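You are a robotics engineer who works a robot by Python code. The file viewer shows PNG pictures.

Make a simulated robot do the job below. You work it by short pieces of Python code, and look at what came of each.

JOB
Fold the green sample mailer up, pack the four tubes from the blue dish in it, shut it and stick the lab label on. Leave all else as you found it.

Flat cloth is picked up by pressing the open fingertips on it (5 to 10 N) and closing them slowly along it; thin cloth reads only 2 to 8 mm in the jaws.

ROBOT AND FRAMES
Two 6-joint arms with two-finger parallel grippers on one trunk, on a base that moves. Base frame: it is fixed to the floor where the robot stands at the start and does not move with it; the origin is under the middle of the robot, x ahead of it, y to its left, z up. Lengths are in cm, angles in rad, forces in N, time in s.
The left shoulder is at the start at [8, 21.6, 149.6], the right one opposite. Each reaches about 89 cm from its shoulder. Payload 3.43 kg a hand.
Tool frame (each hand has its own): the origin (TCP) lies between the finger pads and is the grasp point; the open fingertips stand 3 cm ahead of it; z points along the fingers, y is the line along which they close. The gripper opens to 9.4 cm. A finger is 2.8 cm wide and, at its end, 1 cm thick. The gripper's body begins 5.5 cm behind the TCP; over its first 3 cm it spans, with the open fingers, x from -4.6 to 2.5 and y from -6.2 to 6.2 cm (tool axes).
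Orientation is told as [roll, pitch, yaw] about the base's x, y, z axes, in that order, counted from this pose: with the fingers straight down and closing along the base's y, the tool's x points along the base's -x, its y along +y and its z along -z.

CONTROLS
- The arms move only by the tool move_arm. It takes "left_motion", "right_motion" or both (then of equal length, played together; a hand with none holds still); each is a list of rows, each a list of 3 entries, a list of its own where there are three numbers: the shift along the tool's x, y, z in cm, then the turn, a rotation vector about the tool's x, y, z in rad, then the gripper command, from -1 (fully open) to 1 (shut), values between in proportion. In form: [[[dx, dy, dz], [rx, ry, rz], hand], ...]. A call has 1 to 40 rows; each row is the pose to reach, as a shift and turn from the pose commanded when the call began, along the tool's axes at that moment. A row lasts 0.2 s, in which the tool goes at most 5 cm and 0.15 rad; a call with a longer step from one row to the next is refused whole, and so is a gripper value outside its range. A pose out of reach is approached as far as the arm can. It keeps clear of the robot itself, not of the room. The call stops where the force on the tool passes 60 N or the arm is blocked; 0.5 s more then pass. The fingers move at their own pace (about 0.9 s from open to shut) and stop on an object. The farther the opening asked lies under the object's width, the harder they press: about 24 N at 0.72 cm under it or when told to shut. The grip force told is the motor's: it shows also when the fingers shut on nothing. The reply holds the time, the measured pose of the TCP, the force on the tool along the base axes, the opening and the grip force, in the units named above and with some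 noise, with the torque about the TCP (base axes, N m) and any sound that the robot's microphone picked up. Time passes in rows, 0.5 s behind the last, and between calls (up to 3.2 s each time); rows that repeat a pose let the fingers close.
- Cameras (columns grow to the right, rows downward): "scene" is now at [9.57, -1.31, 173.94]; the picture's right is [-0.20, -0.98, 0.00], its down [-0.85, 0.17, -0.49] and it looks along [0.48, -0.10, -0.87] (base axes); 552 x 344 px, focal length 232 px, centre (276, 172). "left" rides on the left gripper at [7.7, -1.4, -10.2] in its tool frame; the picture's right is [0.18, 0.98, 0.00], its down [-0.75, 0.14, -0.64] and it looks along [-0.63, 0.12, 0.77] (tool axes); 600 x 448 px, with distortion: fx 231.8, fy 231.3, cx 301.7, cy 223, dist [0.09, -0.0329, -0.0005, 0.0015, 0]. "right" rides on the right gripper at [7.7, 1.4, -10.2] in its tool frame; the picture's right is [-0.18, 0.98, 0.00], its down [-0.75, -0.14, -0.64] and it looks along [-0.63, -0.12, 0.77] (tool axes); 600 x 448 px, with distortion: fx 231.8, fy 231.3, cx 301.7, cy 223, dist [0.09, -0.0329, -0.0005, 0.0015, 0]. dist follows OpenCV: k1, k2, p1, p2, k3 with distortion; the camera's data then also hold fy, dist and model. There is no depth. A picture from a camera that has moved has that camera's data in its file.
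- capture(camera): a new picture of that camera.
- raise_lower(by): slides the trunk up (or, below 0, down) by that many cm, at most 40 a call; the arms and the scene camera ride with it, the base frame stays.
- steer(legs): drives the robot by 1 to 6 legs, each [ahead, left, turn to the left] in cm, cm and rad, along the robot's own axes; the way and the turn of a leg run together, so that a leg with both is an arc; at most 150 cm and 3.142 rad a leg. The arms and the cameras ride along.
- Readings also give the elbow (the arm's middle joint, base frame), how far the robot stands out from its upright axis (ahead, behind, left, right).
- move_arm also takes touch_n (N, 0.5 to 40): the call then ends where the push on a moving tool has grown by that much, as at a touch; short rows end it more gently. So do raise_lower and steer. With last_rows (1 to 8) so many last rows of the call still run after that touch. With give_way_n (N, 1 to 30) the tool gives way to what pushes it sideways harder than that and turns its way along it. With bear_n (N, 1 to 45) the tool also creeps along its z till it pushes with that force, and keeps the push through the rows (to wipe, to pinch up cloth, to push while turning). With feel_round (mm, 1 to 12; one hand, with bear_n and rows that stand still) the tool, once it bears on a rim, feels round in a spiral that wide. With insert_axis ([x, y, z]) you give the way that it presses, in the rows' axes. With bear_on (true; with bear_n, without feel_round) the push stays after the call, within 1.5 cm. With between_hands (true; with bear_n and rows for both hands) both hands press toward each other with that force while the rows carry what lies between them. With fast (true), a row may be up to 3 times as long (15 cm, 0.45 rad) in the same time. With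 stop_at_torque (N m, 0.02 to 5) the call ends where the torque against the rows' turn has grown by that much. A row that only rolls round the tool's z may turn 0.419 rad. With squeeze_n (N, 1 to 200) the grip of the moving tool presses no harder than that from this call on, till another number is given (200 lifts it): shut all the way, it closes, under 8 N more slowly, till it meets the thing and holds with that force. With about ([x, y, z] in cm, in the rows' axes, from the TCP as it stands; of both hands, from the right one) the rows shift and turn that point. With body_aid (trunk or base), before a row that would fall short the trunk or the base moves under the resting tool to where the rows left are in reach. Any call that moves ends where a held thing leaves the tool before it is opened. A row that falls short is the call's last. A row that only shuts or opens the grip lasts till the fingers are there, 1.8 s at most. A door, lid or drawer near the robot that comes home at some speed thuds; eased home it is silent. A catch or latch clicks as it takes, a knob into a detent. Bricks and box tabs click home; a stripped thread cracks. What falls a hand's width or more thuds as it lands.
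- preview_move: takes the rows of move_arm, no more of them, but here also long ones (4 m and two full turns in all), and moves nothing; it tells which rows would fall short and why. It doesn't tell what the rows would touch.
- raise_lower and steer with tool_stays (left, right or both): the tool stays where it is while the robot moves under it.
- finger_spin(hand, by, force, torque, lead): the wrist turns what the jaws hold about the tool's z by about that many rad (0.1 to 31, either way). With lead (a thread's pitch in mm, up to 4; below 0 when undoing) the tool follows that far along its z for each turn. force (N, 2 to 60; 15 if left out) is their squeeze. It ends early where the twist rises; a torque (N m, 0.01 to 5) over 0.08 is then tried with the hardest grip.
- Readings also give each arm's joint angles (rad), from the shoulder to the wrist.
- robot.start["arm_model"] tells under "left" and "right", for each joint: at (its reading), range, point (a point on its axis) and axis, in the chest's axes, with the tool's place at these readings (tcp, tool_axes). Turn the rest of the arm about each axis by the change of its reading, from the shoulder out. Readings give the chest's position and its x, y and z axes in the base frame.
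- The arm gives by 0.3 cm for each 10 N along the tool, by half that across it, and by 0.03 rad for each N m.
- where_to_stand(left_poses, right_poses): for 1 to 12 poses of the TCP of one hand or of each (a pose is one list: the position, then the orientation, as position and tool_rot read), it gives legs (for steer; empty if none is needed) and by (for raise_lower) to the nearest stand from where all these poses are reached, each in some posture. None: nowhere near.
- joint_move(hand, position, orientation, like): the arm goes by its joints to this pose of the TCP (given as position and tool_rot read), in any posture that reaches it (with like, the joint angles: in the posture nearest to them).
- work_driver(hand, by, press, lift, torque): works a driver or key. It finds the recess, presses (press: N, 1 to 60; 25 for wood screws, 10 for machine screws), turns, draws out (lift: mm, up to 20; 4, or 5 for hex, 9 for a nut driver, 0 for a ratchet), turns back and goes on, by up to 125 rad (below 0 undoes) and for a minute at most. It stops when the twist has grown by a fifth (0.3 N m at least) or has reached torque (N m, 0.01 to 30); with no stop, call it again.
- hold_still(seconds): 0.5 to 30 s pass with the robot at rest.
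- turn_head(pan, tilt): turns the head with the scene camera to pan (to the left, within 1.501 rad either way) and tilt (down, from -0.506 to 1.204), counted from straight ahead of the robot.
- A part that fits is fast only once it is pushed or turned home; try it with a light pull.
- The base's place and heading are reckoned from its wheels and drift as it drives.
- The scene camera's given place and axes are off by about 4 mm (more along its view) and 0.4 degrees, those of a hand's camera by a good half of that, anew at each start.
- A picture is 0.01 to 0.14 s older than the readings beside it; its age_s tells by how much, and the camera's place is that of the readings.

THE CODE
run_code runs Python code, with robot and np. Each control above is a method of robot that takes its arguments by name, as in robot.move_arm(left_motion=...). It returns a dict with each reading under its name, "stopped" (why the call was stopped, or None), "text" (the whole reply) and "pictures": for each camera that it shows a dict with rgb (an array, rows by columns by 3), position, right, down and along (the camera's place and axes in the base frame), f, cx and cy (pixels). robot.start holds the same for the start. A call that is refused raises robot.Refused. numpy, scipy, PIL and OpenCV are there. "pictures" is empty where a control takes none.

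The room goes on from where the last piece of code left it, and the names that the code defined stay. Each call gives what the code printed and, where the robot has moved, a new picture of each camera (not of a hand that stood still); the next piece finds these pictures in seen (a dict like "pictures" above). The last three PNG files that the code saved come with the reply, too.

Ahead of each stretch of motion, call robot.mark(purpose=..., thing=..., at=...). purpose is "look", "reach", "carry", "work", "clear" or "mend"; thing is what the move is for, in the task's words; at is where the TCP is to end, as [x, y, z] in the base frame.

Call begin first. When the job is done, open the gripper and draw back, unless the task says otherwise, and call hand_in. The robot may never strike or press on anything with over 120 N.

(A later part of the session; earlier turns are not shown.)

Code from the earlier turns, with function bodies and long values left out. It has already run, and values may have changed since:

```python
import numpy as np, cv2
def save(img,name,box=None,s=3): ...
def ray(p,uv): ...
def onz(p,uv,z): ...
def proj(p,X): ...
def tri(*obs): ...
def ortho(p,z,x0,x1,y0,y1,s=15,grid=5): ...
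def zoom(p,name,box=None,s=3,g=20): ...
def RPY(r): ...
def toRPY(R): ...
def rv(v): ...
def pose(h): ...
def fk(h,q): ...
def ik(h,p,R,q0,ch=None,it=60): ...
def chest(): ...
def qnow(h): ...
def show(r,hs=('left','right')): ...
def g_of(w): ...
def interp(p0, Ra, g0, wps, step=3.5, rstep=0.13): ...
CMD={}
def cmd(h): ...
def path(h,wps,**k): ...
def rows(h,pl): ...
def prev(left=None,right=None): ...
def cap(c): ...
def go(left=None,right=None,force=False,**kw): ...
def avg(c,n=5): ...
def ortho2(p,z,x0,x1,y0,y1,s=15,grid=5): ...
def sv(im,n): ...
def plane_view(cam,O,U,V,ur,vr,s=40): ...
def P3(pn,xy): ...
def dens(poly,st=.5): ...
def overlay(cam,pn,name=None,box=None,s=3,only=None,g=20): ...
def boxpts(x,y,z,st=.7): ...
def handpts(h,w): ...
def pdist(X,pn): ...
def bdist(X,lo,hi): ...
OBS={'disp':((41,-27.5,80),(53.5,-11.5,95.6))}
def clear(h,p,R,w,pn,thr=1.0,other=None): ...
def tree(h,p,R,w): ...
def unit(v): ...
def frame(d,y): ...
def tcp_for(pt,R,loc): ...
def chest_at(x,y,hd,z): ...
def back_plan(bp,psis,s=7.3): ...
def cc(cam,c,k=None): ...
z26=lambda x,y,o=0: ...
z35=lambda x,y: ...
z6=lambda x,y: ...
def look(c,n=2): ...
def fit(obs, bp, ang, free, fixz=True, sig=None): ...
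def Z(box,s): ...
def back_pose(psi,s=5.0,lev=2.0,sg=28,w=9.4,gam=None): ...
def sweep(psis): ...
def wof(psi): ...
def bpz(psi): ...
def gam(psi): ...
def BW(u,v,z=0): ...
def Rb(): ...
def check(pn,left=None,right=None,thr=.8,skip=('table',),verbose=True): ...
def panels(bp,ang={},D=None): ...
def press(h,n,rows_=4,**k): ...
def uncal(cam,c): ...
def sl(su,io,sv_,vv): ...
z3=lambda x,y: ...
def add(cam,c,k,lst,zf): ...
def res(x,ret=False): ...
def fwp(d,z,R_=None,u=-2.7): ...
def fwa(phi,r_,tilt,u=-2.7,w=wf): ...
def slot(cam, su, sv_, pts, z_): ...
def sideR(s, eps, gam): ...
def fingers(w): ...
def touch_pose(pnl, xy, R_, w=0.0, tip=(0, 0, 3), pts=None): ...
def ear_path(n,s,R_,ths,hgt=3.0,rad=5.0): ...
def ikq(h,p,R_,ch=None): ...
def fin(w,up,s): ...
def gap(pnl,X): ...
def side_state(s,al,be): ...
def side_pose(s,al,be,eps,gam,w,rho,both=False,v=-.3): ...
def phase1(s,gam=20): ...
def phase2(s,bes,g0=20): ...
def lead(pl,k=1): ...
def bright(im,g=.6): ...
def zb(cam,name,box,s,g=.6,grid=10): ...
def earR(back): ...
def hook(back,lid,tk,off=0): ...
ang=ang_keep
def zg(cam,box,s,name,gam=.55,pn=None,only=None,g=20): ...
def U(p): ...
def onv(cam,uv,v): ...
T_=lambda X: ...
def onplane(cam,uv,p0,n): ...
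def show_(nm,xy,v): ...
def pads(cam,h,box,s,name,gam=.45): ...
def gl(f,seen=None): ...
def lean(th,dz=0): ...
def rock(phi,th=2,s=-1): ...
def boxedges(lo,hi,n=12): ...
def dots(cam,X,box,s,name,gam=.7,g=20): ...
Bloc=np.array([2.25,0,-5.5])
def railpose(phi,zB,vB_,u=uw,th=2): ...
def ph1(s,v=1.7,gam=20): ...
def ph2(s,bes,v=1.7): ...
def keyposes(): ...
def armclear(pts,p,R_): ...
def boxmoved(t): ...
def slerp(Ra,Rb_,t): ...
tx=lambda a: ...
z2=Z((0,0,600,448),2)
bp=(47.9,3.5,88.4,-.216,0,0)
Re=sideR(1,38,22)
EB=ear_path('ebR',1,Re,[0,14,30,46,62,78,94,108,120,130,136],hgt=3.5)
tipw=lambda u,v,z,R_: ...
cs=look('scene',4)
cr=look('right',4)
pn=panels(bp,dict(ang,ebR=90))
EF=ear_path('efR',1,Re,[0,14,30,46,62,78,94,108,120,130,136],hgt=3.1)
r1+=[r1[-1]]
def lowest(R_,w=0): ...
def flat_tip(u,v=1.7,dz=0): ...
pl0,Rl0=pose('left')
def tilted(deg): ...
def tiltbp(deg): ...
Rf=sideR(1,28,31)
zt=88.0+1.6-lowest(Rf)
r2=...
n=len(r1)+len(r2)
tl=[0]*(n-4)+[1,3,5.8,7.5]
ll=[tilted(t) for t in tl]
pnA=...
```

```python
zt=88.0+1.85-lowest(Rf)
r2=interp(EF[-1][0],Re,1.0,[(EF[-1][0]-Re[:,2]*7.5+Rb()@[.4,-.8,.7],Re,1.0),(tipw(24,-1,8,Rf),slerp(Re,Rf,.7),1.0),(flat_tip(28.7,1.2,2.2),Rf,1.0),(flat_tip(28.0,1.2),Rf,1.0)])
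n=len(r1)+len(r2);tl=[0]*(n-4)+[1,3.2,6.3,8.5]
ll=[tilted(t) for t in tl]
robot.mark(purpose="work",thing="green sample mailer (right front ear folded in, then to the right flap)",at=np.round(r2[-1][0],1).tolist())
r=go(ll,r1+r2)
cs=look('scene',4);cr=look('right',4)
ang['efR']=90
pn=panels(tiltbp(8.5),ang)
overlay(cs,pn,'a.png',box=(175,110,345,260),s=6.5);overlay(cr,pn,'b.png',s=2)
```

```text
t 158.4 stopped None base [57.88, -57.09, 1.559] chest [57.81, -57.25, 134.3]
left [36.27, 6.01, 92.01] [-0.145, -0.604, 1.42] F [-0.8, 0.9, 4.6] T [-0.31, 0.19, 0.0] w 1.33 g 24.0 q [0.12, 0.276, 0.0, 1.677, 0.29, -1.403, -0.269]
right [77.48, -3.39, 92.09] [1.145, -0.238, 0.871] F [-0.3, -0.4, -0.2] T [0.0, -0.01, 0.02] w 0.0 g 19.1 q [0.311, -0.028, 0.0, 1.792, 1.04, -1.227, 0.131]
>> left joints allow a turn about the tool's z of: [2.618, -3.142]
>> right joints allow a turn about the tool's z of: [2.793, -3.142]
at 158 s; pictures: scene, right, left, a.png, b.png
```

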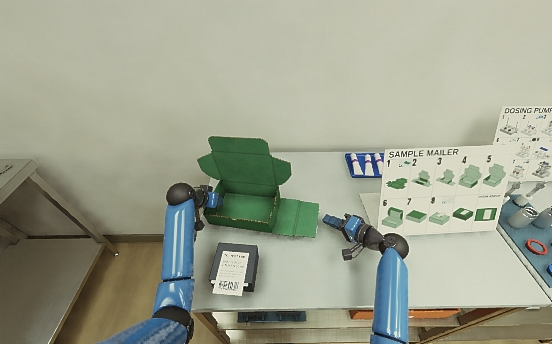

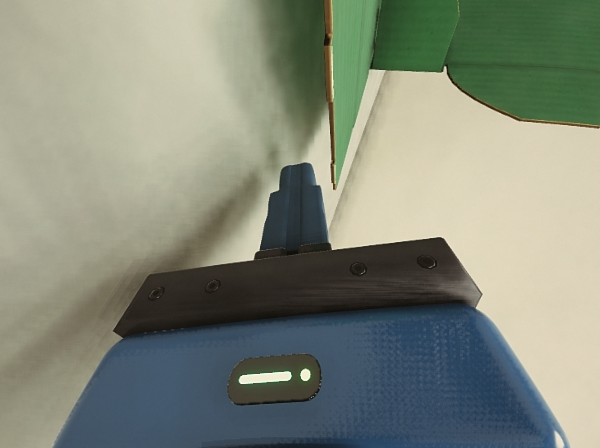

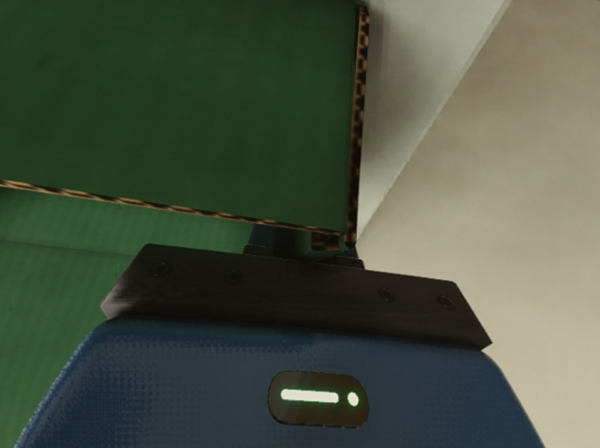

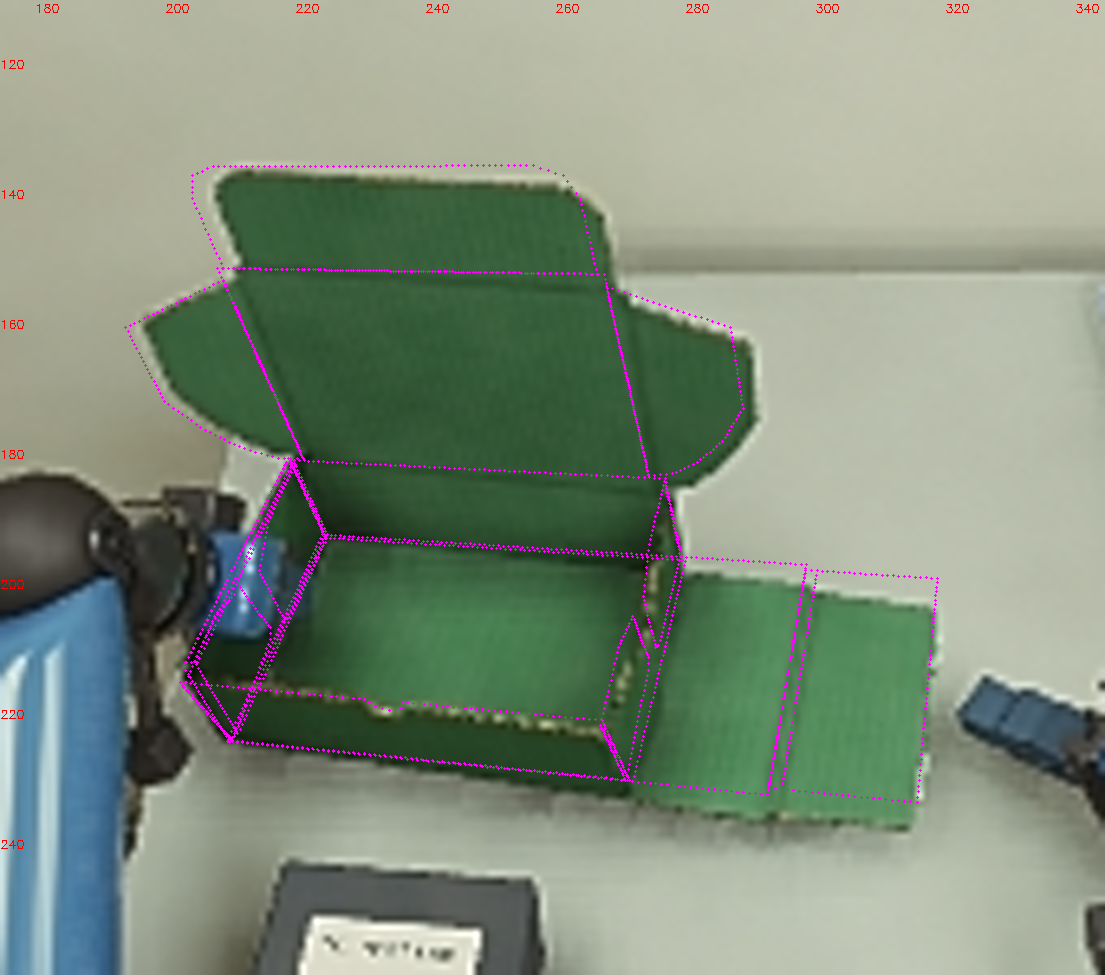

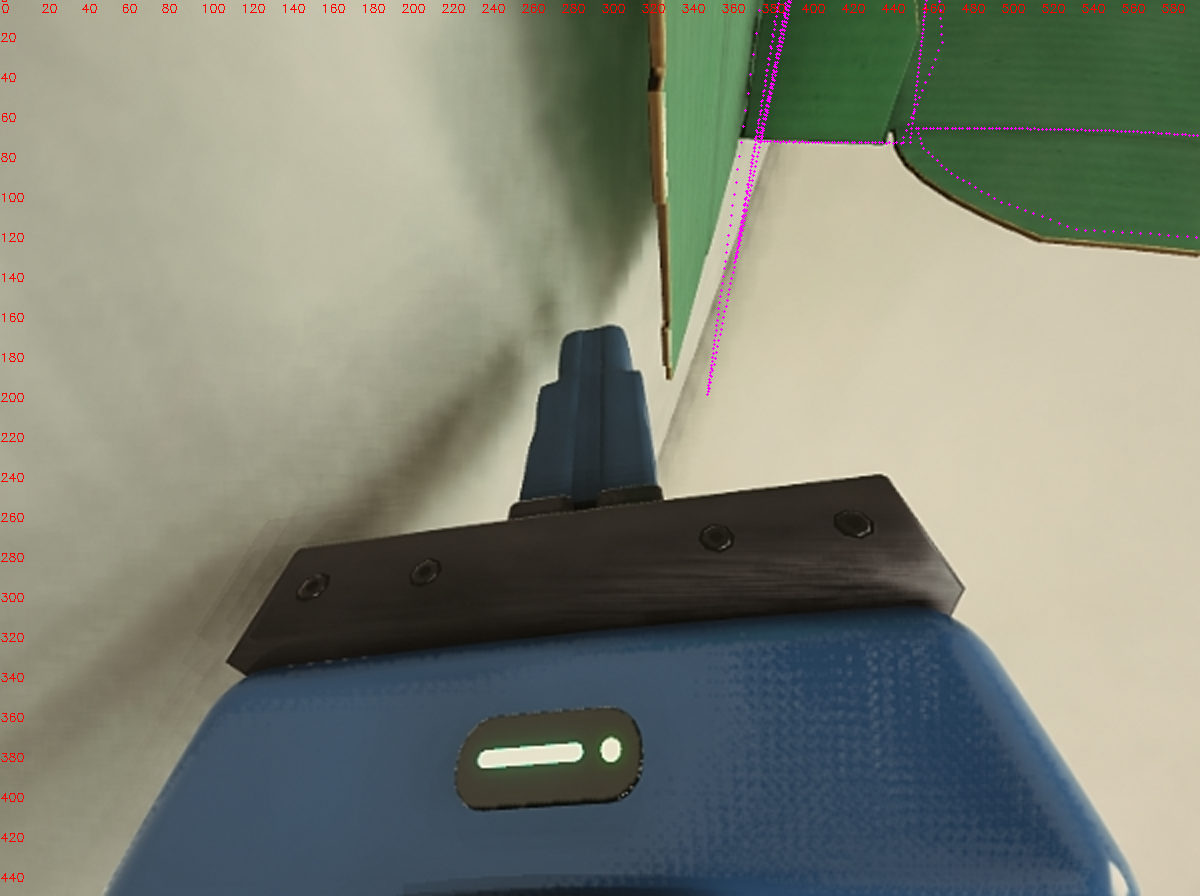

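```python
zs=Z((175,110,345,260),6.5)
obs=[(cr,'iR',(-7.03,6.7),z2(671,378)),(cr,'iR',(-2.4,6.8,-.1),z2(658,203)),(cr,'oR',(-7.43,6.98),z2(739,137)),(cr,'dR',(-6.2,6.03),z2(1040,241)),(cr,'lid',(10.38,0),z2(893,130)),
(cs,'iR',(7.03,6.7),zs(911,828)),(cs,'iR',(-7.03,6.7),zs(934,609)),(cs,'dR',(-11.7,6.03),zs(750,342)),(cs,'dL',(11.7,6.03),zs(143,322)),(cs,'lid',(10.38,14.5),zs(619,287)),(cs,'lid',(-10.38,14.5),zs(237,275)),(cs,'front',(0,5.85),zs(385,712)),(cs,'front',(11.28,0,-.24),zs(232,741)),(cs,'back',(11.28,0),zs(686,573)),(cs,'front',(-11.28,6.7),zs(613,735))]
b1,a1=fit(obs[:1]+obs[2:],tiltbp(7),ang,['x','y','z','yaw','rx','ry','back','lid','front','dR','dL','oR','iR'])
pn=panels(b1,a1)
print(tri((cr,z2(671,378)),(cs,zs(934,609))))
for nm,l in (('base',(-11.5,-7.4)),('base',(-11.5,7.4)),('base',(11.5,-7.4)),('base',(11.5,7.4)),('iR',(7,6.7,-.24)),('iR',(-7,6.7,-.24))): print(nm,l,P3(pn[nm],l).round(2))
p_,R_=pose('right');print([ (p_+R_@[x,1,3]).round(2) for x in (-1.4,1.4)],(fingers(0)@R_.T+p_)[:,2].min())
overlay(cs,pn,'a.png',box=(175,110,345,260),s=6.5);overlay(cr,pn,'b.png',s=2)
```

```text
fit [47.677  2.925 89.9   -0.23  -0.045 -0.118] {'back': 88.1, 'lid': 4.1, 'dR': 1.2, 'dL': 12.0, 'front': 81.9, 'efL': 90.0, 'ebL': 90.0, 'tuck': 0.0, 'oL': 90.0, 'sL': 88.0, 'iL': 92.0, 'ebR': 90.0, 'efR': 90.0, 'oR': 9.7, 'iR': -23.3} res [ 0.8 56.7  0.5  0.6  0.2  0.1  0.3  0.3  0.5  0.7  0.7  1.2  1.1  1.3]
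(array([74.13,  4.08, 92.28]), [0.01, 0.01])
base (-11.5, -7.4) [34.84 -1.69 88.88]
base (-11.5, 7.4) [38.26 12.7  88.22]
base (11.5, -7.4) [57.1  -6.85 91.58]
base (11.5, 7.4) [60.51  7.54 90.92]
iR (7, 6.7, -0.24) [70.82 -9.64 92.69]
iR (-7, 6.7, -0.24) [74.05  3.97 92.06]
[array([76.  , -0.26, 92.1 ]), array([74.25, -2.35, 91.44])] 89.67068936446343
at 158 s; pictures: a.png, b.png
```

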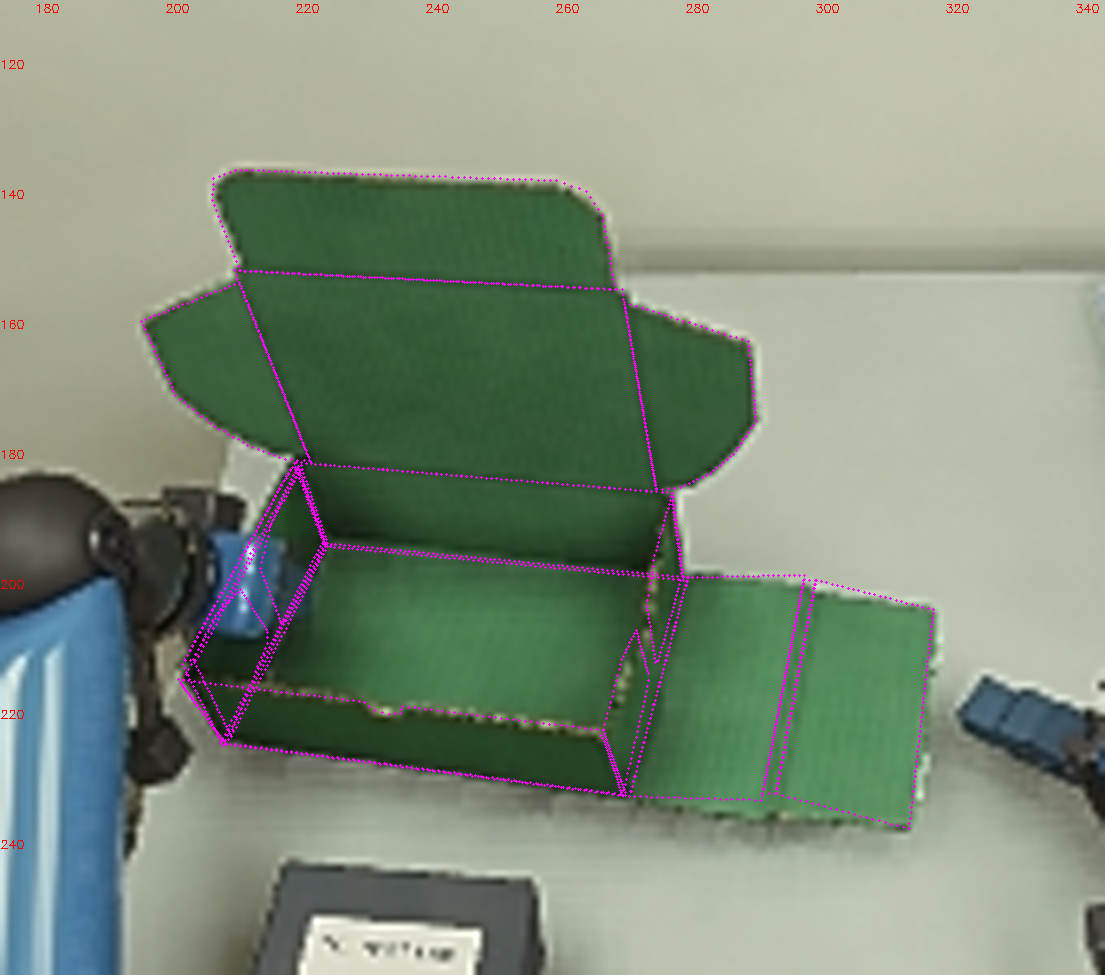

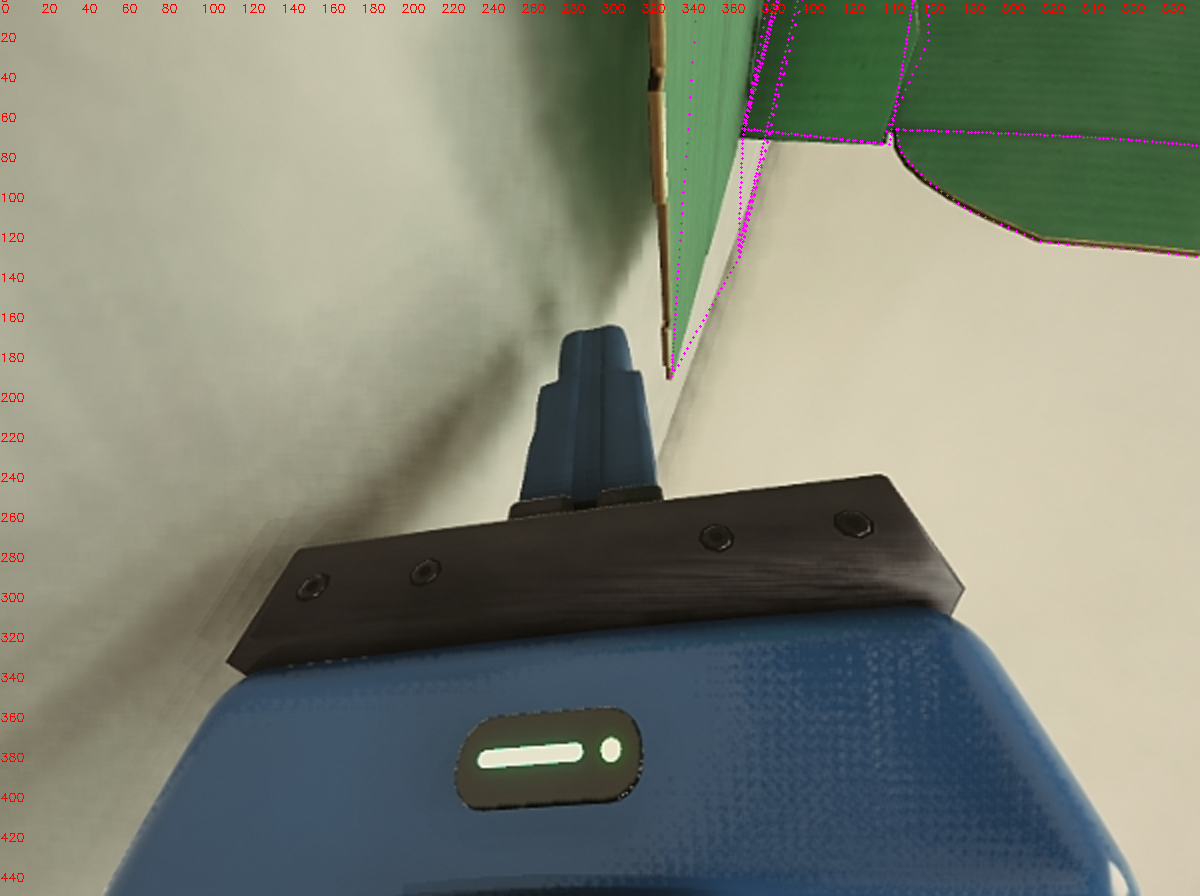

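```python
ll=[tilted(t) for t in (8.5,8.5,7,4.5,2,0,-.7,-.7)]
bpt=[tiltbp(t) for t in (7,7,5.5,3,.5,0)]
ent=[(flat_tip(25.3,1.4,-.25),Rf,1.0),(flat_tip(22.7,1.6,-.2),Rf,1.0)]
bp=(47.8,3.3,88.25,-.225,0,0)
def ph1(s,v=1.7,gam=31):
    return [side_pose(s,al,14*min(1,al/20),28,gam,w,rho,v=v) for al,w,rho in ((19,0,3.9),(26,0,3.9),(34,1,3.8),(44,2.3,3.7),(54,3.6,3.7),(64,5,3.7),(73,6.3,3.7),(81,7.3,3.7),(87,7.6,3.7))]
def ph2(s,bes,v=1.7):
    out=[]
    for be in bes:
        rho=np.interp(be,[20,90,165],[3.7,3.9,4.5]);w=min(7.6,2*rho*np.sin(np.radians(180-be)/2)+.95+.15*be/180)
        out.append(side_pose(s,90,be,max(28,be/2),np.interp(be,[40,150],[31,34]),w,rho,both=70<=be<=170,v=v))
    return out
A1=ph1(1);A2=ph2(1,[28,42,56,70,82,92])
for e in ent+A1+A2: print(U(e[0]).round(2),round((1-e[2])*4.7,2),round(e[4],2) if len(e)>4 else '')
rr=ent+[e[:3] for e in A1+A2]
check([{}]*2+[e[3] for e in A1+A2],right=rr,thr=.4)
prev(ll,rr)
```

```text
[27.62  0.32  3.78] 0.0 
[25.02  0.5   3.83] 0.0 
[25.08  0.15  4.47] 0.0 9
[24.41  0.15  6.06] 0.0 9
[23.82  0.15  6.93] 1.0 9
[22.87  0.15  7.86] 2.3 9
[21.7   0.15  8.65] 3.6 9
[20.29  0.15  9.12] 5.0 9
[18.87  0.15  9.26] 6.3 4.07
[17.47  0.15  9.21] 7.3 3.86
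[16.27  0.15  9.2 ] 7.6 3.27
[14.41  0.15  9.03] 7.6 1.65
[13.43  0.15  8.67] 7.6 0.67
[12.53  0.14  8.05] 7.6 -0.23
[12.24  0.12  7.77] 7.3 -0.0
[11.87  0.1   7.6 ] 6.87 0.0
[11.59  0.09  7.41] 6.47 -0.0
0 right [74.8 -2.6 92. ] ['body/table 0.2']
1 right [72.3 -1.8 92.1] ['body/table 0.2']
2 right [72.3 -2.1 92.7] ['f+/iR 0.2']
3 right [71.6 -2.  94.3] ['f+/iR 0.2']
4 right [71.1 -1.9 95.2] ['f+/iR 0.2']
5 right [70.1 -1.7 96.1] ['f+/iR 0.2']
6 right [69.  -1.4 96.9] ['f+/iR 0.2']
7 right [67.6 -1.1 97.4] ['f+/iR 0.2']
8 right [66.2 -0.8 97.5] ['f+/iR 0.2']
9 right [64.9 -0.4 97.5] ['f+/iR 0.2']
10 right [63.7 -0.2 97.5] ['f+/iR 0.2']
11 right [61.9  0.2 97.3] ['f+/iR 0.2']
12 right [60.9  0.5 96.9] ['f+/iR 0.2']
13 right [60.   0.6 96.3] ['f+/iR 0.2', 'f-/ebR 0.3', 'f-/oR 0.0']
14 right [59.8  0.7 96. ] ['f+/iR 0.2', 'f-/oR 0.2']
15 right [59.4  0.8 95.8] ['f+/iR 0.2', 'f-/oR 0.2']
16 right [59.1  0.8 95.7] ['f+/iR 0.2', 'f-/oR 0.2']
n 17 {'right': array([-0.31,  0.12,  1.86,  0.28, -1.1 ,  0.74])}
17 rows: every row is in reach
at 158 s; pictures: scene
```

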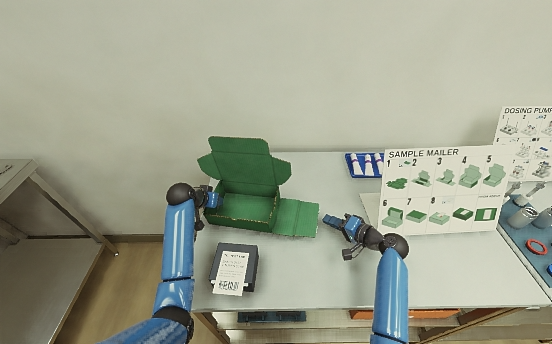

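```python
def ph2(s,bes,v=1.7):
    out=[]
    for be in bes:
        rho=np.interp(be,[20,90,165],[3.7,3.9,4.5]);w=min(7.9,2*rho*np.sin(np.radians(180-be)/2)+1.0+.15*be/180)
        out.append(side_pose(s,90,be,max(28,be/2),np.interp(be,[40,150],[31,34]),w,rho,both=55<=be<=170,v=v))
    return out
A2=ph2(1,[28,42,56,68,78])
for e in A2: print(U(e[0]).round(2),round((1-e[2])*4.7,2),round(e[4],2))
rr=ent+[e[:3] for e in A1+A2]
robot.mark(purpose="work",thing="green sample mailer (right side wall raised and rolled)",at=np.round(rr[-1][0],1).tolist())
r=go(ll,rr)
cs=look('scene',4);cr=look('right',4)
pn=A2[-1][3]
overlay(cs,pn,'a.png',box=(175,110,345,260),s=6.5);overlay(cr,pn,'b.png',s=2)
```

```text
[14.48  0.15  8.9 ] 7.9 1.79
[13.5   0.15  8.54] 7.9 0.81
[12.72  0.14  7.87] 7.76 0.0
[12.29  0.12  7.78] 7.42 -0.0
[11.97  0.11  7.65] 7.07 -0.0
t 162.2 stopped None base [57.88, -57.09, 1.559] chest [57.77, -57.27, 134.3]
left [36.74, 5.83, 92.12] [0.025, -0.609, 1.321] F [-3.6, -1.3, 3.9] T [0.16, -0.57, -0.18] w 1.34 g 24.0 q [0.059, 0.251, 0.0, 1.716, 0.143, -1.375, -0.271]
right [59.52, 0.86, 95.99] [0.977, -0.34, 0.884] F [2.6, -1.4, 2.7] T [0.03, 0.02, -0.02] w 7.14 g 1.0 q [-0.26, 0.089, 0.0, 1.861, 0.415, -1.016, 0.71]
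>> left joints allow a turn about the tool's z of: [2.618, -3.142]
>> right joints allow a turn about the tool's z of: [2.269, -3.665]
at 162 s; pictures: scene, right, left, a.png, b.png
```

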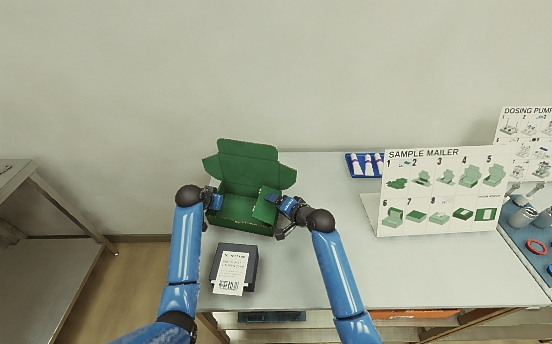

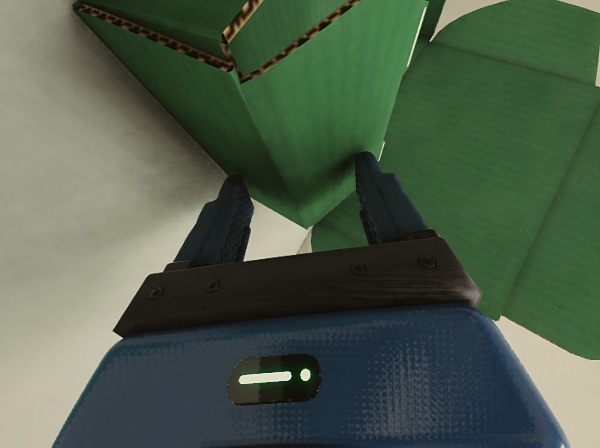

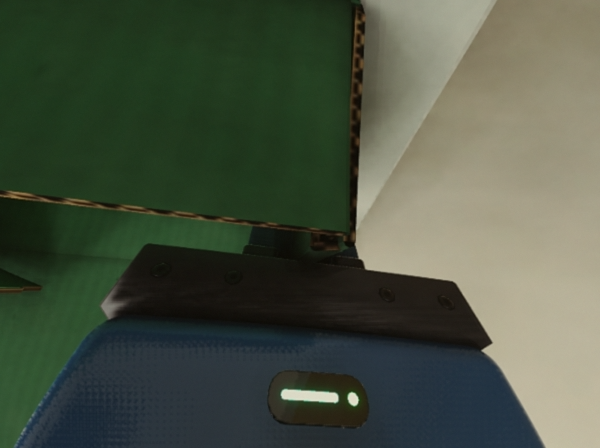

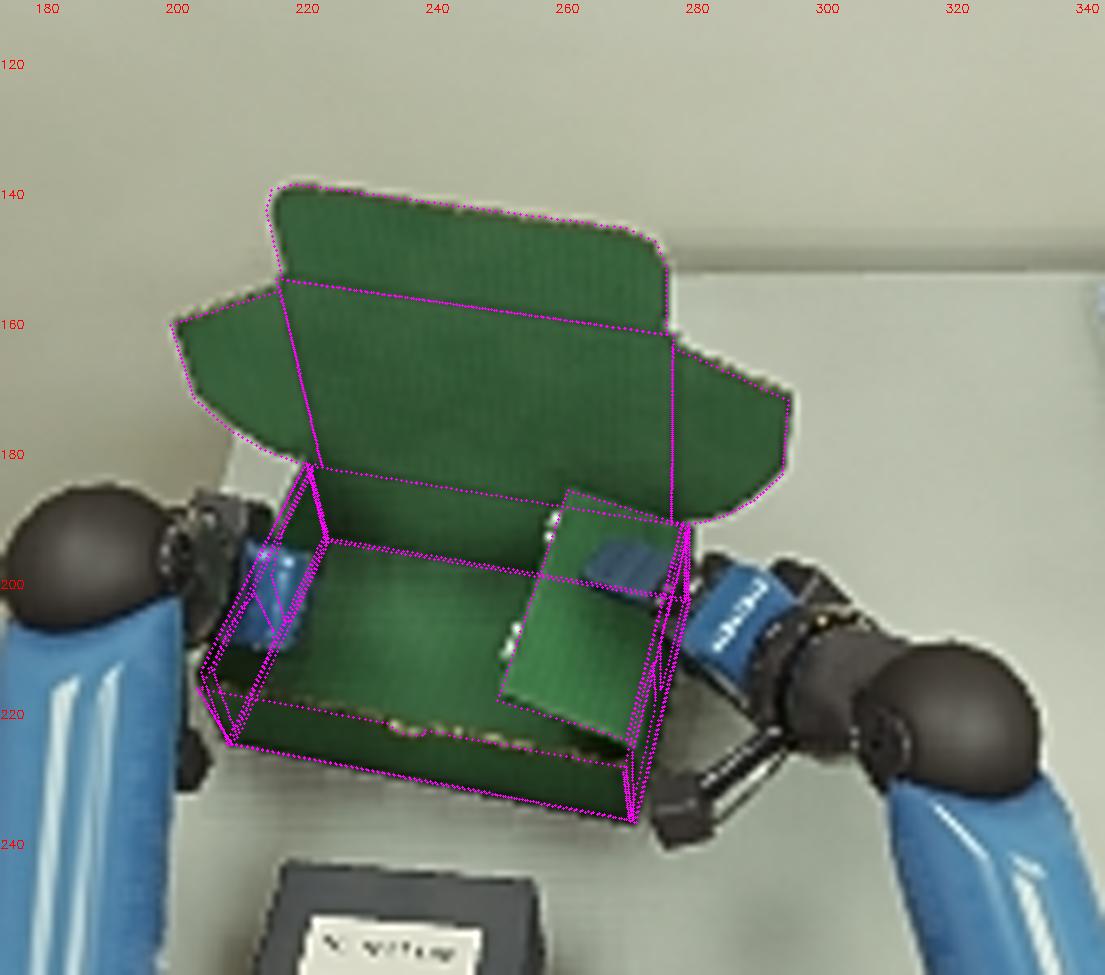

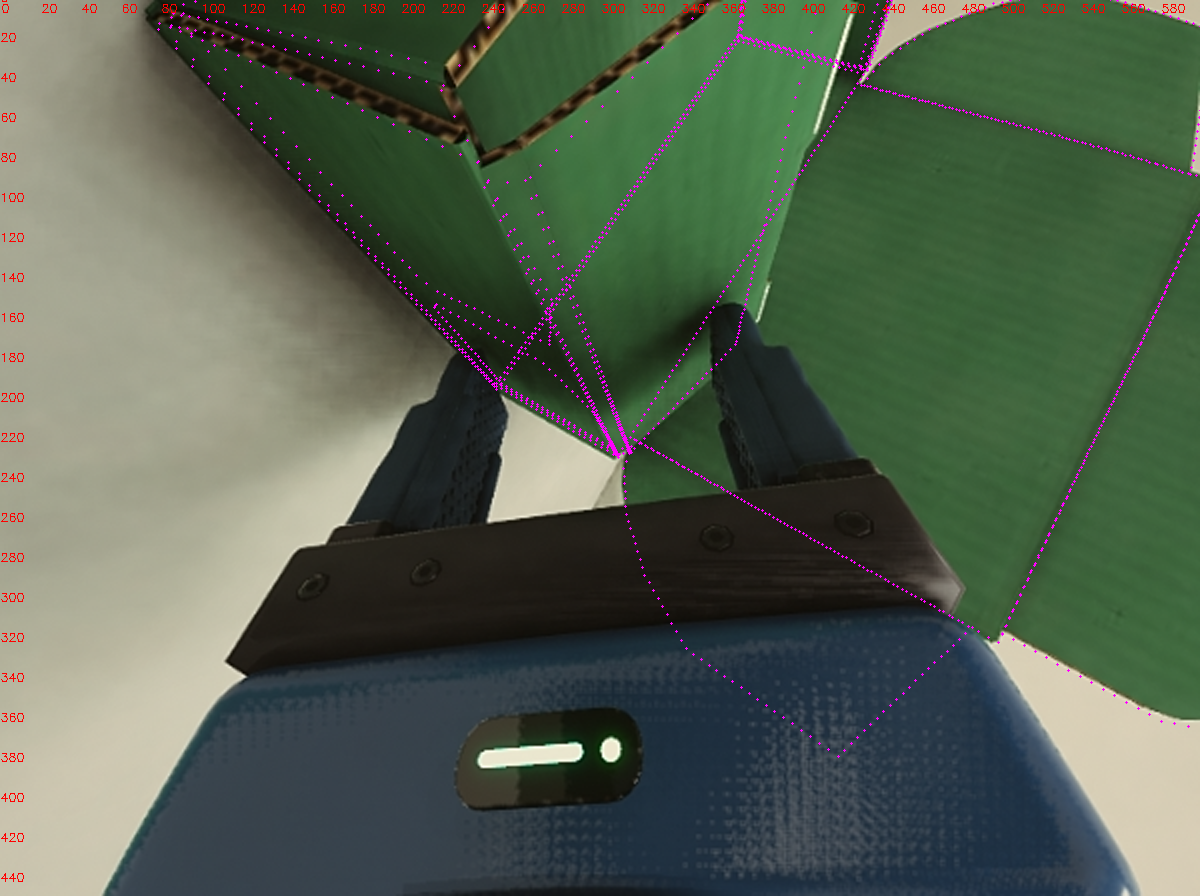

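```python
cr=look('right',8)
zg(cr,(200,15,290,105),11,'a.png',gam=.55,g=10)
zs=Z((175,110,345,260),6.5)
obs=[(cr,'oR',(7.43,0,-.12),z2(150,18)),(cr,'oR',(7.43,6.98,-.12),z2(464,135)),(cr,'iR',(7.03,0,-.24),z2(484,165)),(cr,'oR',(-7.43,6.98,-.24),z2(613,458)),(cr,'lid',(10.38,14.5),z2(997,640)),(cr,'lid',(-10.38,0),z2(862,83)),
(cs,'iR',(7.03,6.7),zs(500,697)),(cs,'dR',(-11.7,6.03),zs(795,395)),(cs,'dL',(11.7,6.03),zs(175,324)),(cs,'lid',(10.38,14.5),zs(672,333)),(cs,'front',(0,5.85),zs(405,733)),(cs,'front',(11.28,0,-.24),zs(232,743)),(cs,'front',(-11.28,0,-.24),zs(633,824))]
b1,a1=fit(obs,bp,dict(ang,oR=90,sR=40,iR=40),['x','y','z','yaw','rx','ry','back','lid','front','dR','dL','oR','sR','iR'])
pn=panels(b1,a1)
for nm,l in (('base',(-11.5,-7.4)),('base',(-11.5,7.4)),('base',(11.5,-7.4)),('base',(11.5,7.4))): print(nm,l,P3(pn[nm],l).round(2),U(P3(pn[nm],l)).round(2))
overlay(cr,pn,'b.png',s=2)
```

```text
fit [47.622  3.521 87.943 -0.228  0.039  0.01 ] {'back': 89.2, 'lid': -1.1, 'dR': -2.1, 'dL': 15.9, 'front': 86.5, 'efL': 90.0, 'ebL': 90.0, 'tuck': 0.0, 'oL': 90.0, 'sL': 88.0, 'iL': 92.0, 'ebR': 90.0, 'efR': 90.0, 'oR': 89.6, 'sR': 26.1, 'iR': 39.9} res [ 0.3 15.6  6.   0.5  0.5  0.6  0.6  0.7  0.8  0.9  0.9  0.8  0.8]
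base (-11.5, -7.4) [34.75 -1.08 87.76] [-11.75  -7.19  -0.49]
base (-11.5, 7.4) [38.09 13.32 88.34] [-11.7    7.6    0.09]
base (11.5, -7.4) [57.15 -6.28 87.54] [11.25 -7.25 -0.71]
base (11.5, 7.4) [60.5   8.12 88.12] [11.3   7.54 -0.13]
at 162 s; pictures: a.png, b.png
```

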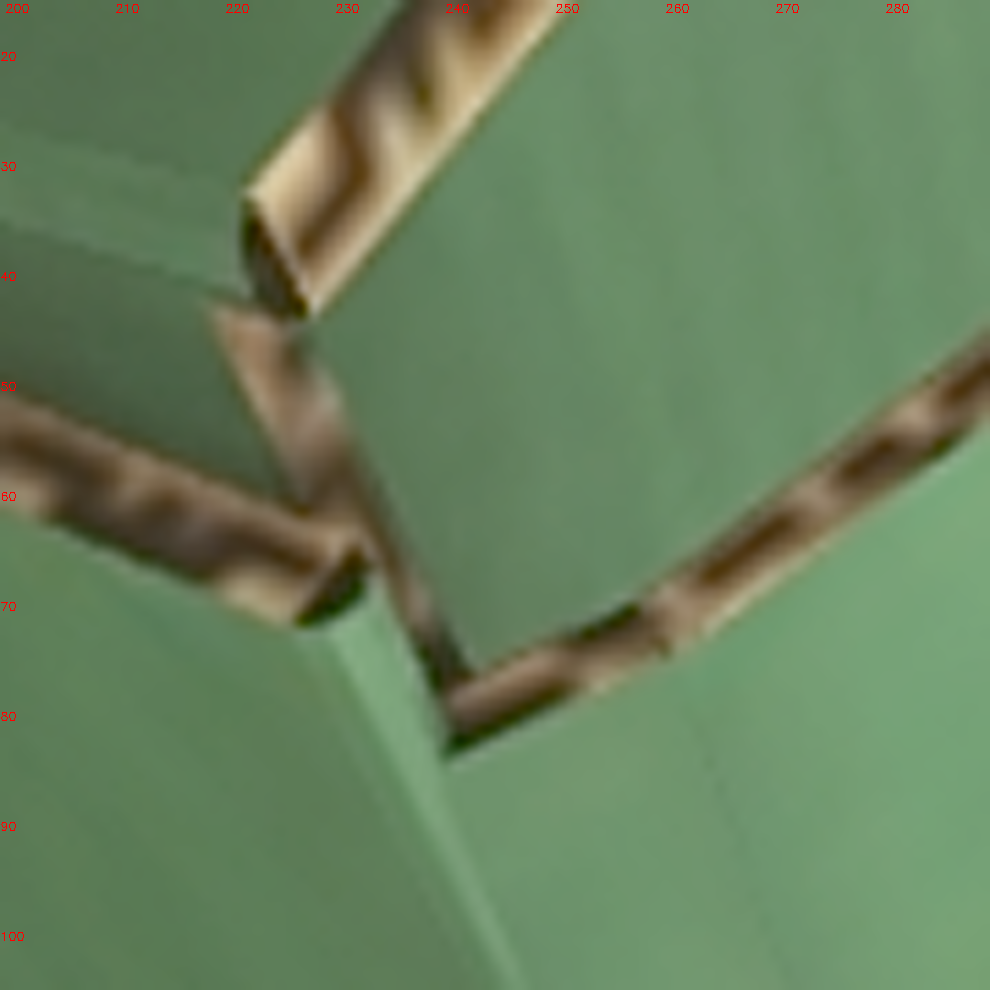

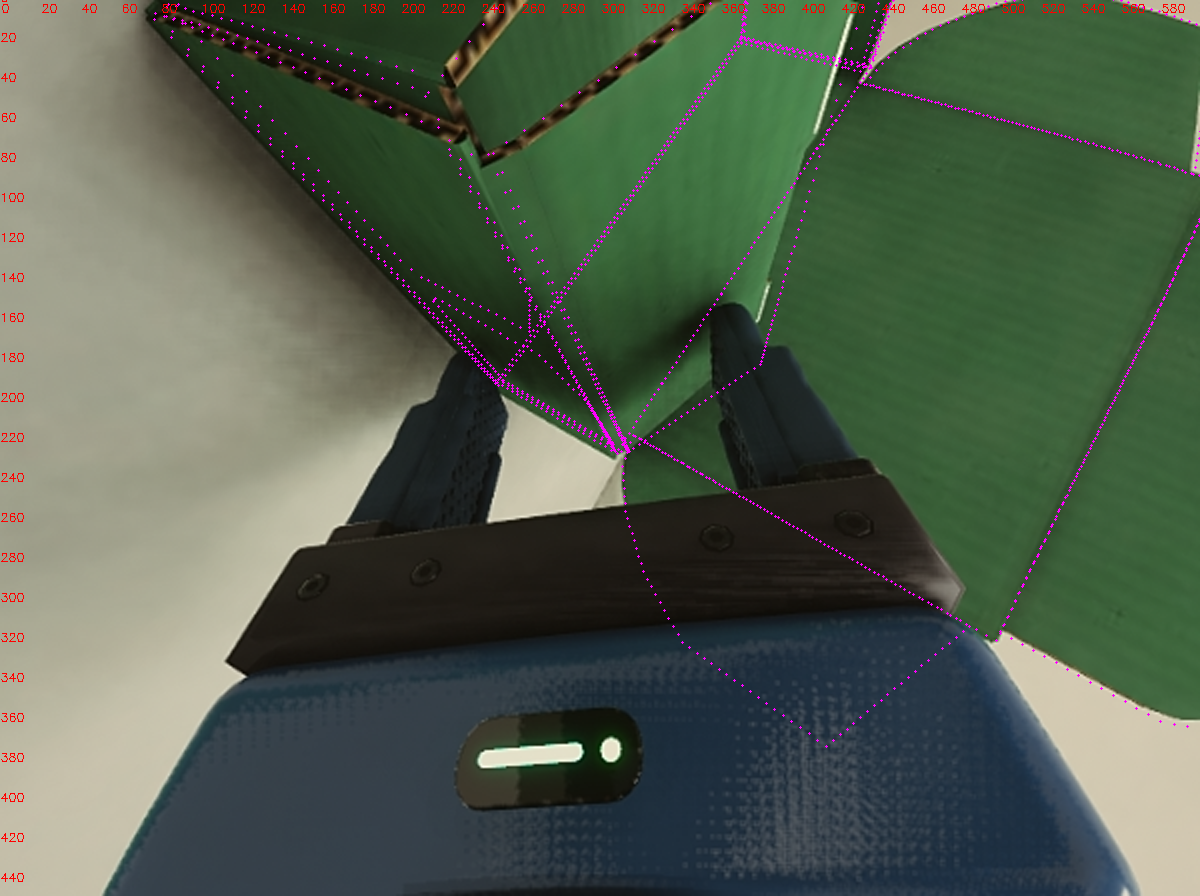

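```python
bp=(47.72,3.32,88.22,-.226,0,0)
A3=ph2(1,[88,98,108,118,128,137,146,154,161,167])
for e in A3: print(U(e[0]).round(2),'rail',U(e[0]+e[1]@Bloc).round(2),round((1-e[2])*4.7,2),round(e[4],2))
rr=[e[:3] for e in A3]
check([{k:v for k,v in e[3].items() if k not in('iR','oR','sR','ebR','efR')} for e in A3],right=rr,thr=.6)
prev(None,rr)
```

```text
[11.68  0.1   7.48] rail [14.16 -4.74  9.87] 6.68 -0.0
[11.42  0.08  7.25] rail [13.67 -4.77  9.83] 6.28 -0.0
[11.2   0.07  6.99] rail [13.2  -4.8   9.74] 5.84 0.0
[11.04  0.06  6.7 ] rail [12.78 -4.83  9.59] 5.35 -0.0
[10.92  0.05  6.39] rail [12.39 -4.86  9.4 ] 4.79 0.0
[10.86  0.04  6.09] rail [12.08 -4.88  9.19] 4.25 0.0
[10.84  0.03  5.78] rail [11.81 -4.91  8.94] 3.66 0.0
[10.86  0.02  5.46] rail [11.6  -4.92  8.68] 3.11 -0.0
[10.89  0.02  5.11] rail [11.44 -4.92  8.37] 2.61 -0.0
[10.94  0.02  4.67] rail [11.31 -4.92  7.95] 2.16 -0.0
5 right [58.3  0.9 94.3] ['cam/disp 1.2']
6 right [58.3  0.9 94. ] ['cam/disp 0.7']
7 right [58.3  0.9 93.7] ['cam/disp 0.2']
8 right [58.3  0.9 93.3] ['cam/disp 0.0']
9 right [58.4  0.9 92.9] ['cam/disp 0.0']
n 10 {'right': array([-0.52,  0.29,  1.69, -0.31, -1.46,  0.72])}
10 rows: every row is in reach
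at 162 s; pictures: scene
```

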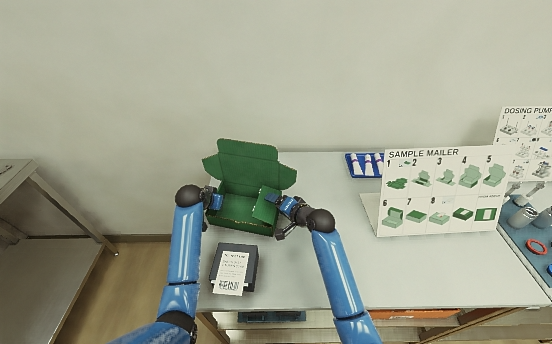

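```python
_handpts0=handpts
def handpts(h,w):
    o=_handpts0(h,w);sg=-1 if h=='left' else 1
    rt=np.array([-.18*sg,.98,0]);dn=np.array([-.75,-.14*sg,-.64]);al=np.array([-.63,-.12*sg,.77]);c=np.array([7.7,1.4*sg,-10.2])
    cube=boxpts((-1.4,1.4),(-1.4,1.4),(-2.4,.2),.4)@np.stack([rt,dn,al])+c
    stalk=boxpts((3.5,7.5),(-.7,.7),(-13,-10.6),.6)+[0,sg*1.0,0]
    o['cam']=np.r_[cube,stalk];return o
OBS['disp']=((41,-27.5,80),(53.3,-12.3,95.2))
bes=[88,98,108,118,128,137,146,154,161,167]
A3=[ph2(1,[be],v=np.interp(be,[78,150],[1.7,3.3]))[0] for be in bes]
rr=[e[:3] for e in A3]
def railR(phi,zB,vB_,u=11.19,th=0):
    Q=rock(phi,th,1);Ql=Rb().T@Q;b_=Ql@Bloc;c0=Ql@np.array([0,0,1.6])
    return BW(u-c0[0],vB_-b_[1],zB-b_[2]),Q
fin_=railR(35,6.85,-3.4,th=2)
check([{k:v for k,v in e[3].items() if k not in('iR','oR','sR','ebR','efR')} for e in A3+A3[-1:]],right=rr+[(*fin_,g_of(1.3))],thr=.6)
robot.mark(purpose="work",thing="green sample mailer (right inner panel rolled in)",at=np.round(rr[-1][0],1).tolist())
r=go(None,rr,touch_n=14)
show(r,('left',))
cs=look('scene',4);cr=look('right',6)
overlay(cs,A3[-1][3],'a.png',box=(175,110,345,260),s=6.5);zg(cr,(150,0,400,280),4,'b.png',gam=.6,pn=A3[-1][3],only=('oR','sR','iR','front'))
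```

```text
10 right [58.9  2.4 91.9] ['f+/base 0.3', 'f+/table 0.5', 'f-/base 0.6', 'cam/disp 0.8']
n 11 {'right': array([-0.54,  0.35,  1.56, -0.43, -1.47,  0.69])}
!! right off by [-0.2   0.02  0.62]
t 165.0 stopped None base [57.88, -57.09, 1.559] chest [57.66, -57.33, 134.19]
right [58.54, 2.47, 93.51] [0.139, -0.594, 1.266] F [-0.9, -2.0, 10.1] T [0.0, 0.09, 0.01] w 2.31 g 7.5 q [-0.503, 0.326, 0.0, 1.649, -0.305, -1.445, 0.707]
>> right joints allow a turn about the tool's z of: [2.269, -3.665]
t 165.0 stopped None base [57.88, -57.09, 1.559] chest [57.66, -57.33, 134.19]
left [36.49, 5.86, 92.19] [0.029, -0.609, 1.329] F [-3.6, 2.0, 4.2] T [-0.39, -0.43, 0.17] w 1.35 g 24.3 q [0.056, 0.251, 0.0, 1.716, 0.134, -1.372, -0.258]
>> right joints allow a turn about the tool's z of: [2.269, -3.665]
at 165 s; pictures: scene, right, a.png, b.png
```

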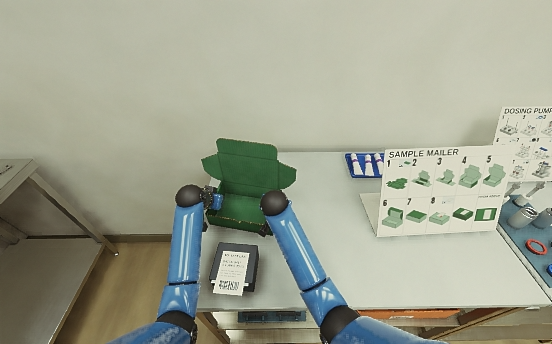

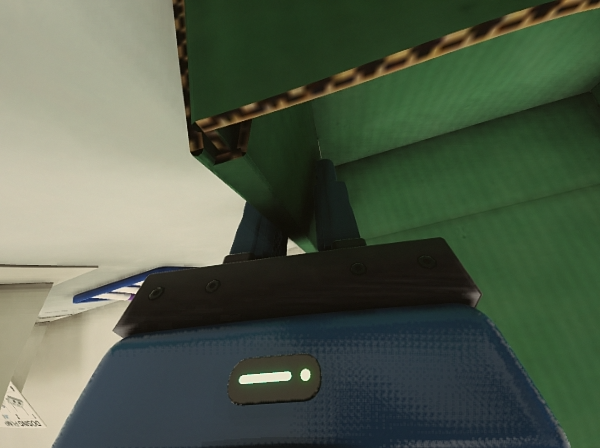

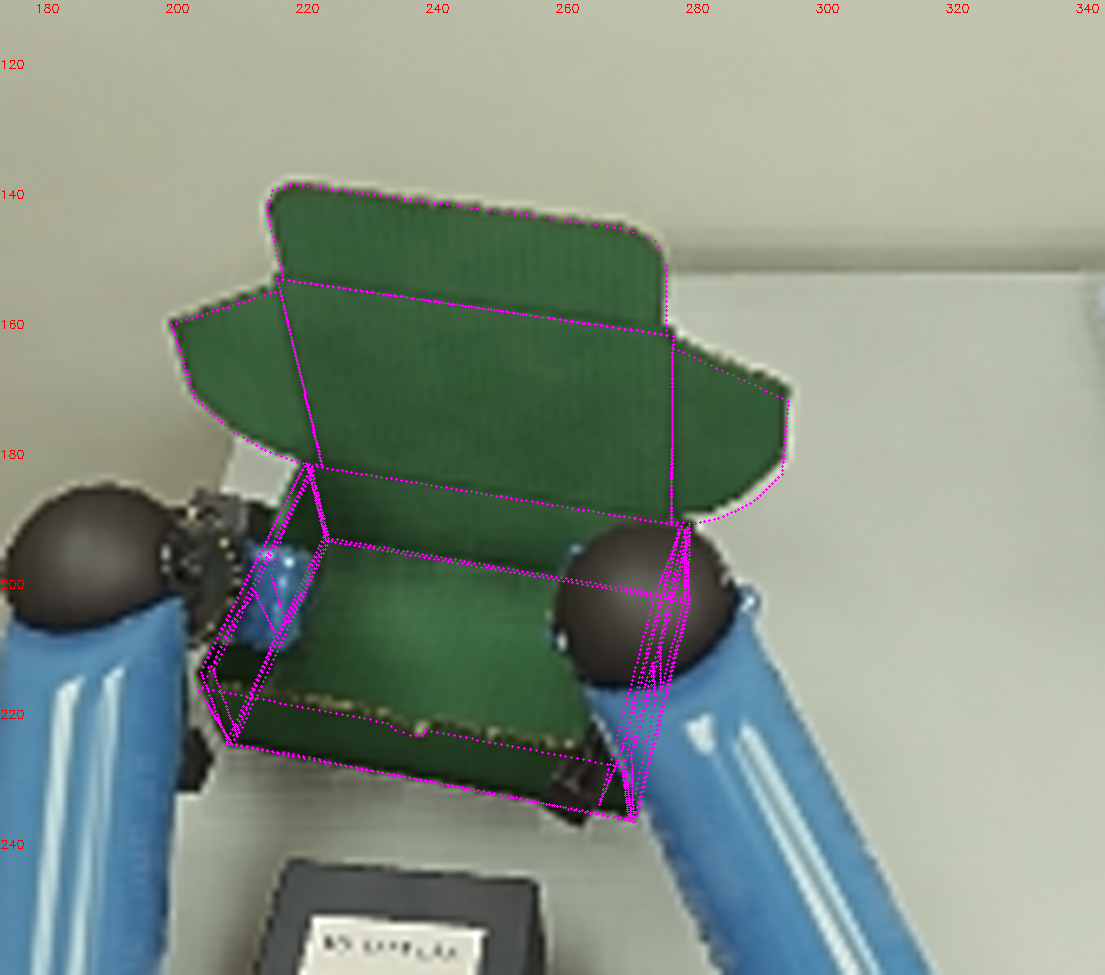

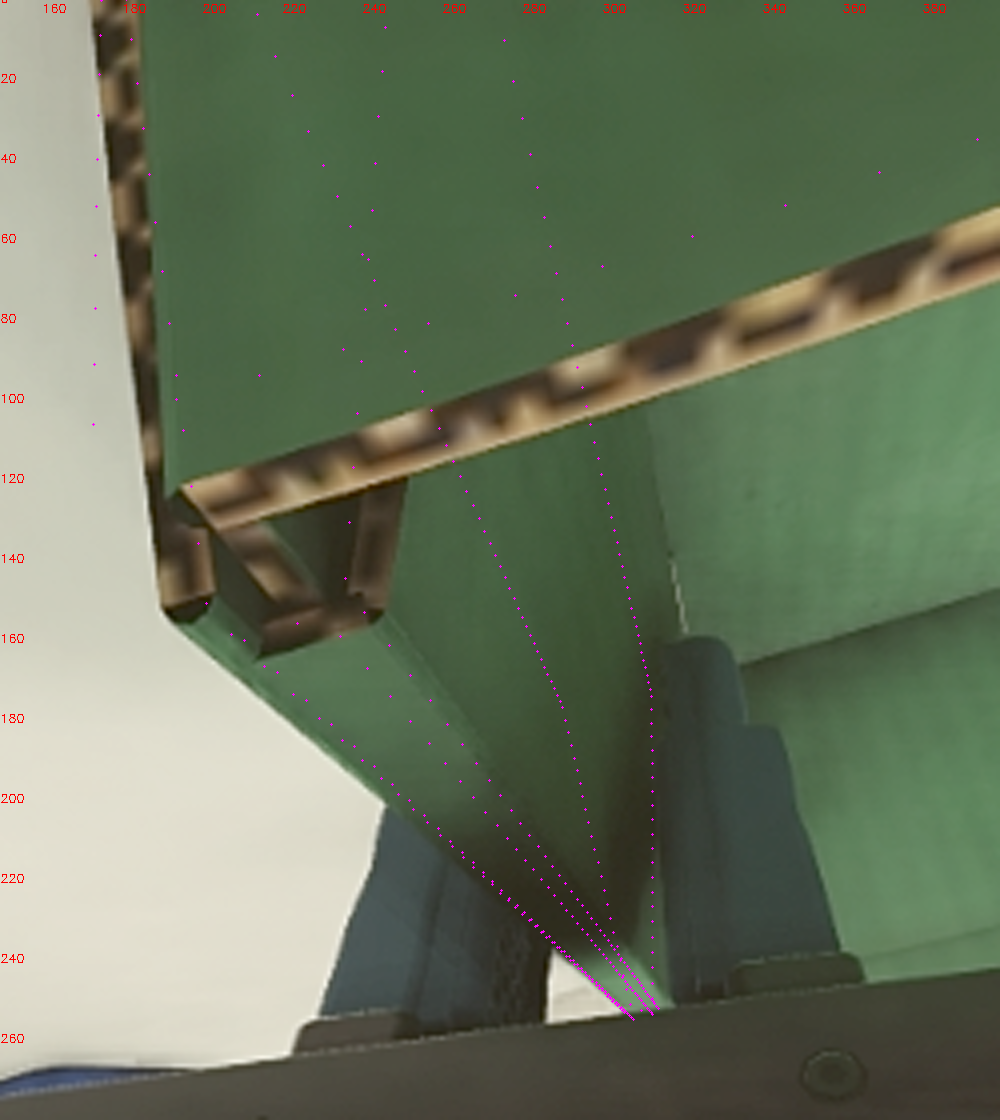

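```python
CMD['right']=rr[-1][:2]
pm,Rm=pose('right');print(U(pm+Rm@Bloc),U(pm+Rm@[0,0,1.6]))
zB=U(pm+Rm@Bloc)[2]
rr=[(*railR(34,zB-dz,-3.35,u=u_,th=th),g_of(w)) for dz,u_,th,w in ((.35,10.85,-4,1.9),(.25,11.0,-1.5,1.4),(.2,11.08,1,.8),(.2,11.1,2,.3),(.2,11.1,2,.3))]
robot.mark(purpose="work",thing="green sample mailer (right tabs into their slots)",at=np.round(rr[-1][0],1).tolist())
r=go(None,rr)
show(r,('left',))
cr=look('right',6)
zg(cr,(150,0,400,280),4,'b.png',gam=.6)
```

```text
[11.108 -3.362  8.545] [10.584  2.498  3.977]
!! right off by [-0.35  0.09  0.21]
t 166.1 stopped None base [57.89, -57.09, 1.557] chest [57.67, -57.34, 134.21]
right [58.5, 2.48, 93.48] [0.009, -0.602, 1.347] F [-2.0, -1.4, 3.2] T [0.4, 1.07, 0.26] w 2.2 g 23.1 q [-0.532, 0.356, 0.0, 1.609, -0.387, -1.499, 0.675]
>> right joints allow a turn about the tool's z of: [2.269, -3.665]
t 166.1 stopped None base [57.89, -57.09, 1.557] chest [57.67, -57.34, 134.21]
left [36.87, 5.89, 92.12] [0.03, -0.61, 1.327] F [0.4, 0.9, 5.6] T [-0.28, -0.4, 0.17] w 1.35 g 23.7 q [0.054, 0.251, 0.0, 1.716, 0.134, -1.372, -0.26]
>> right joints allow a turn about the tool's z of: [2.269, -3.665]
at 166 s; pictures: scene, right, b.png
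```

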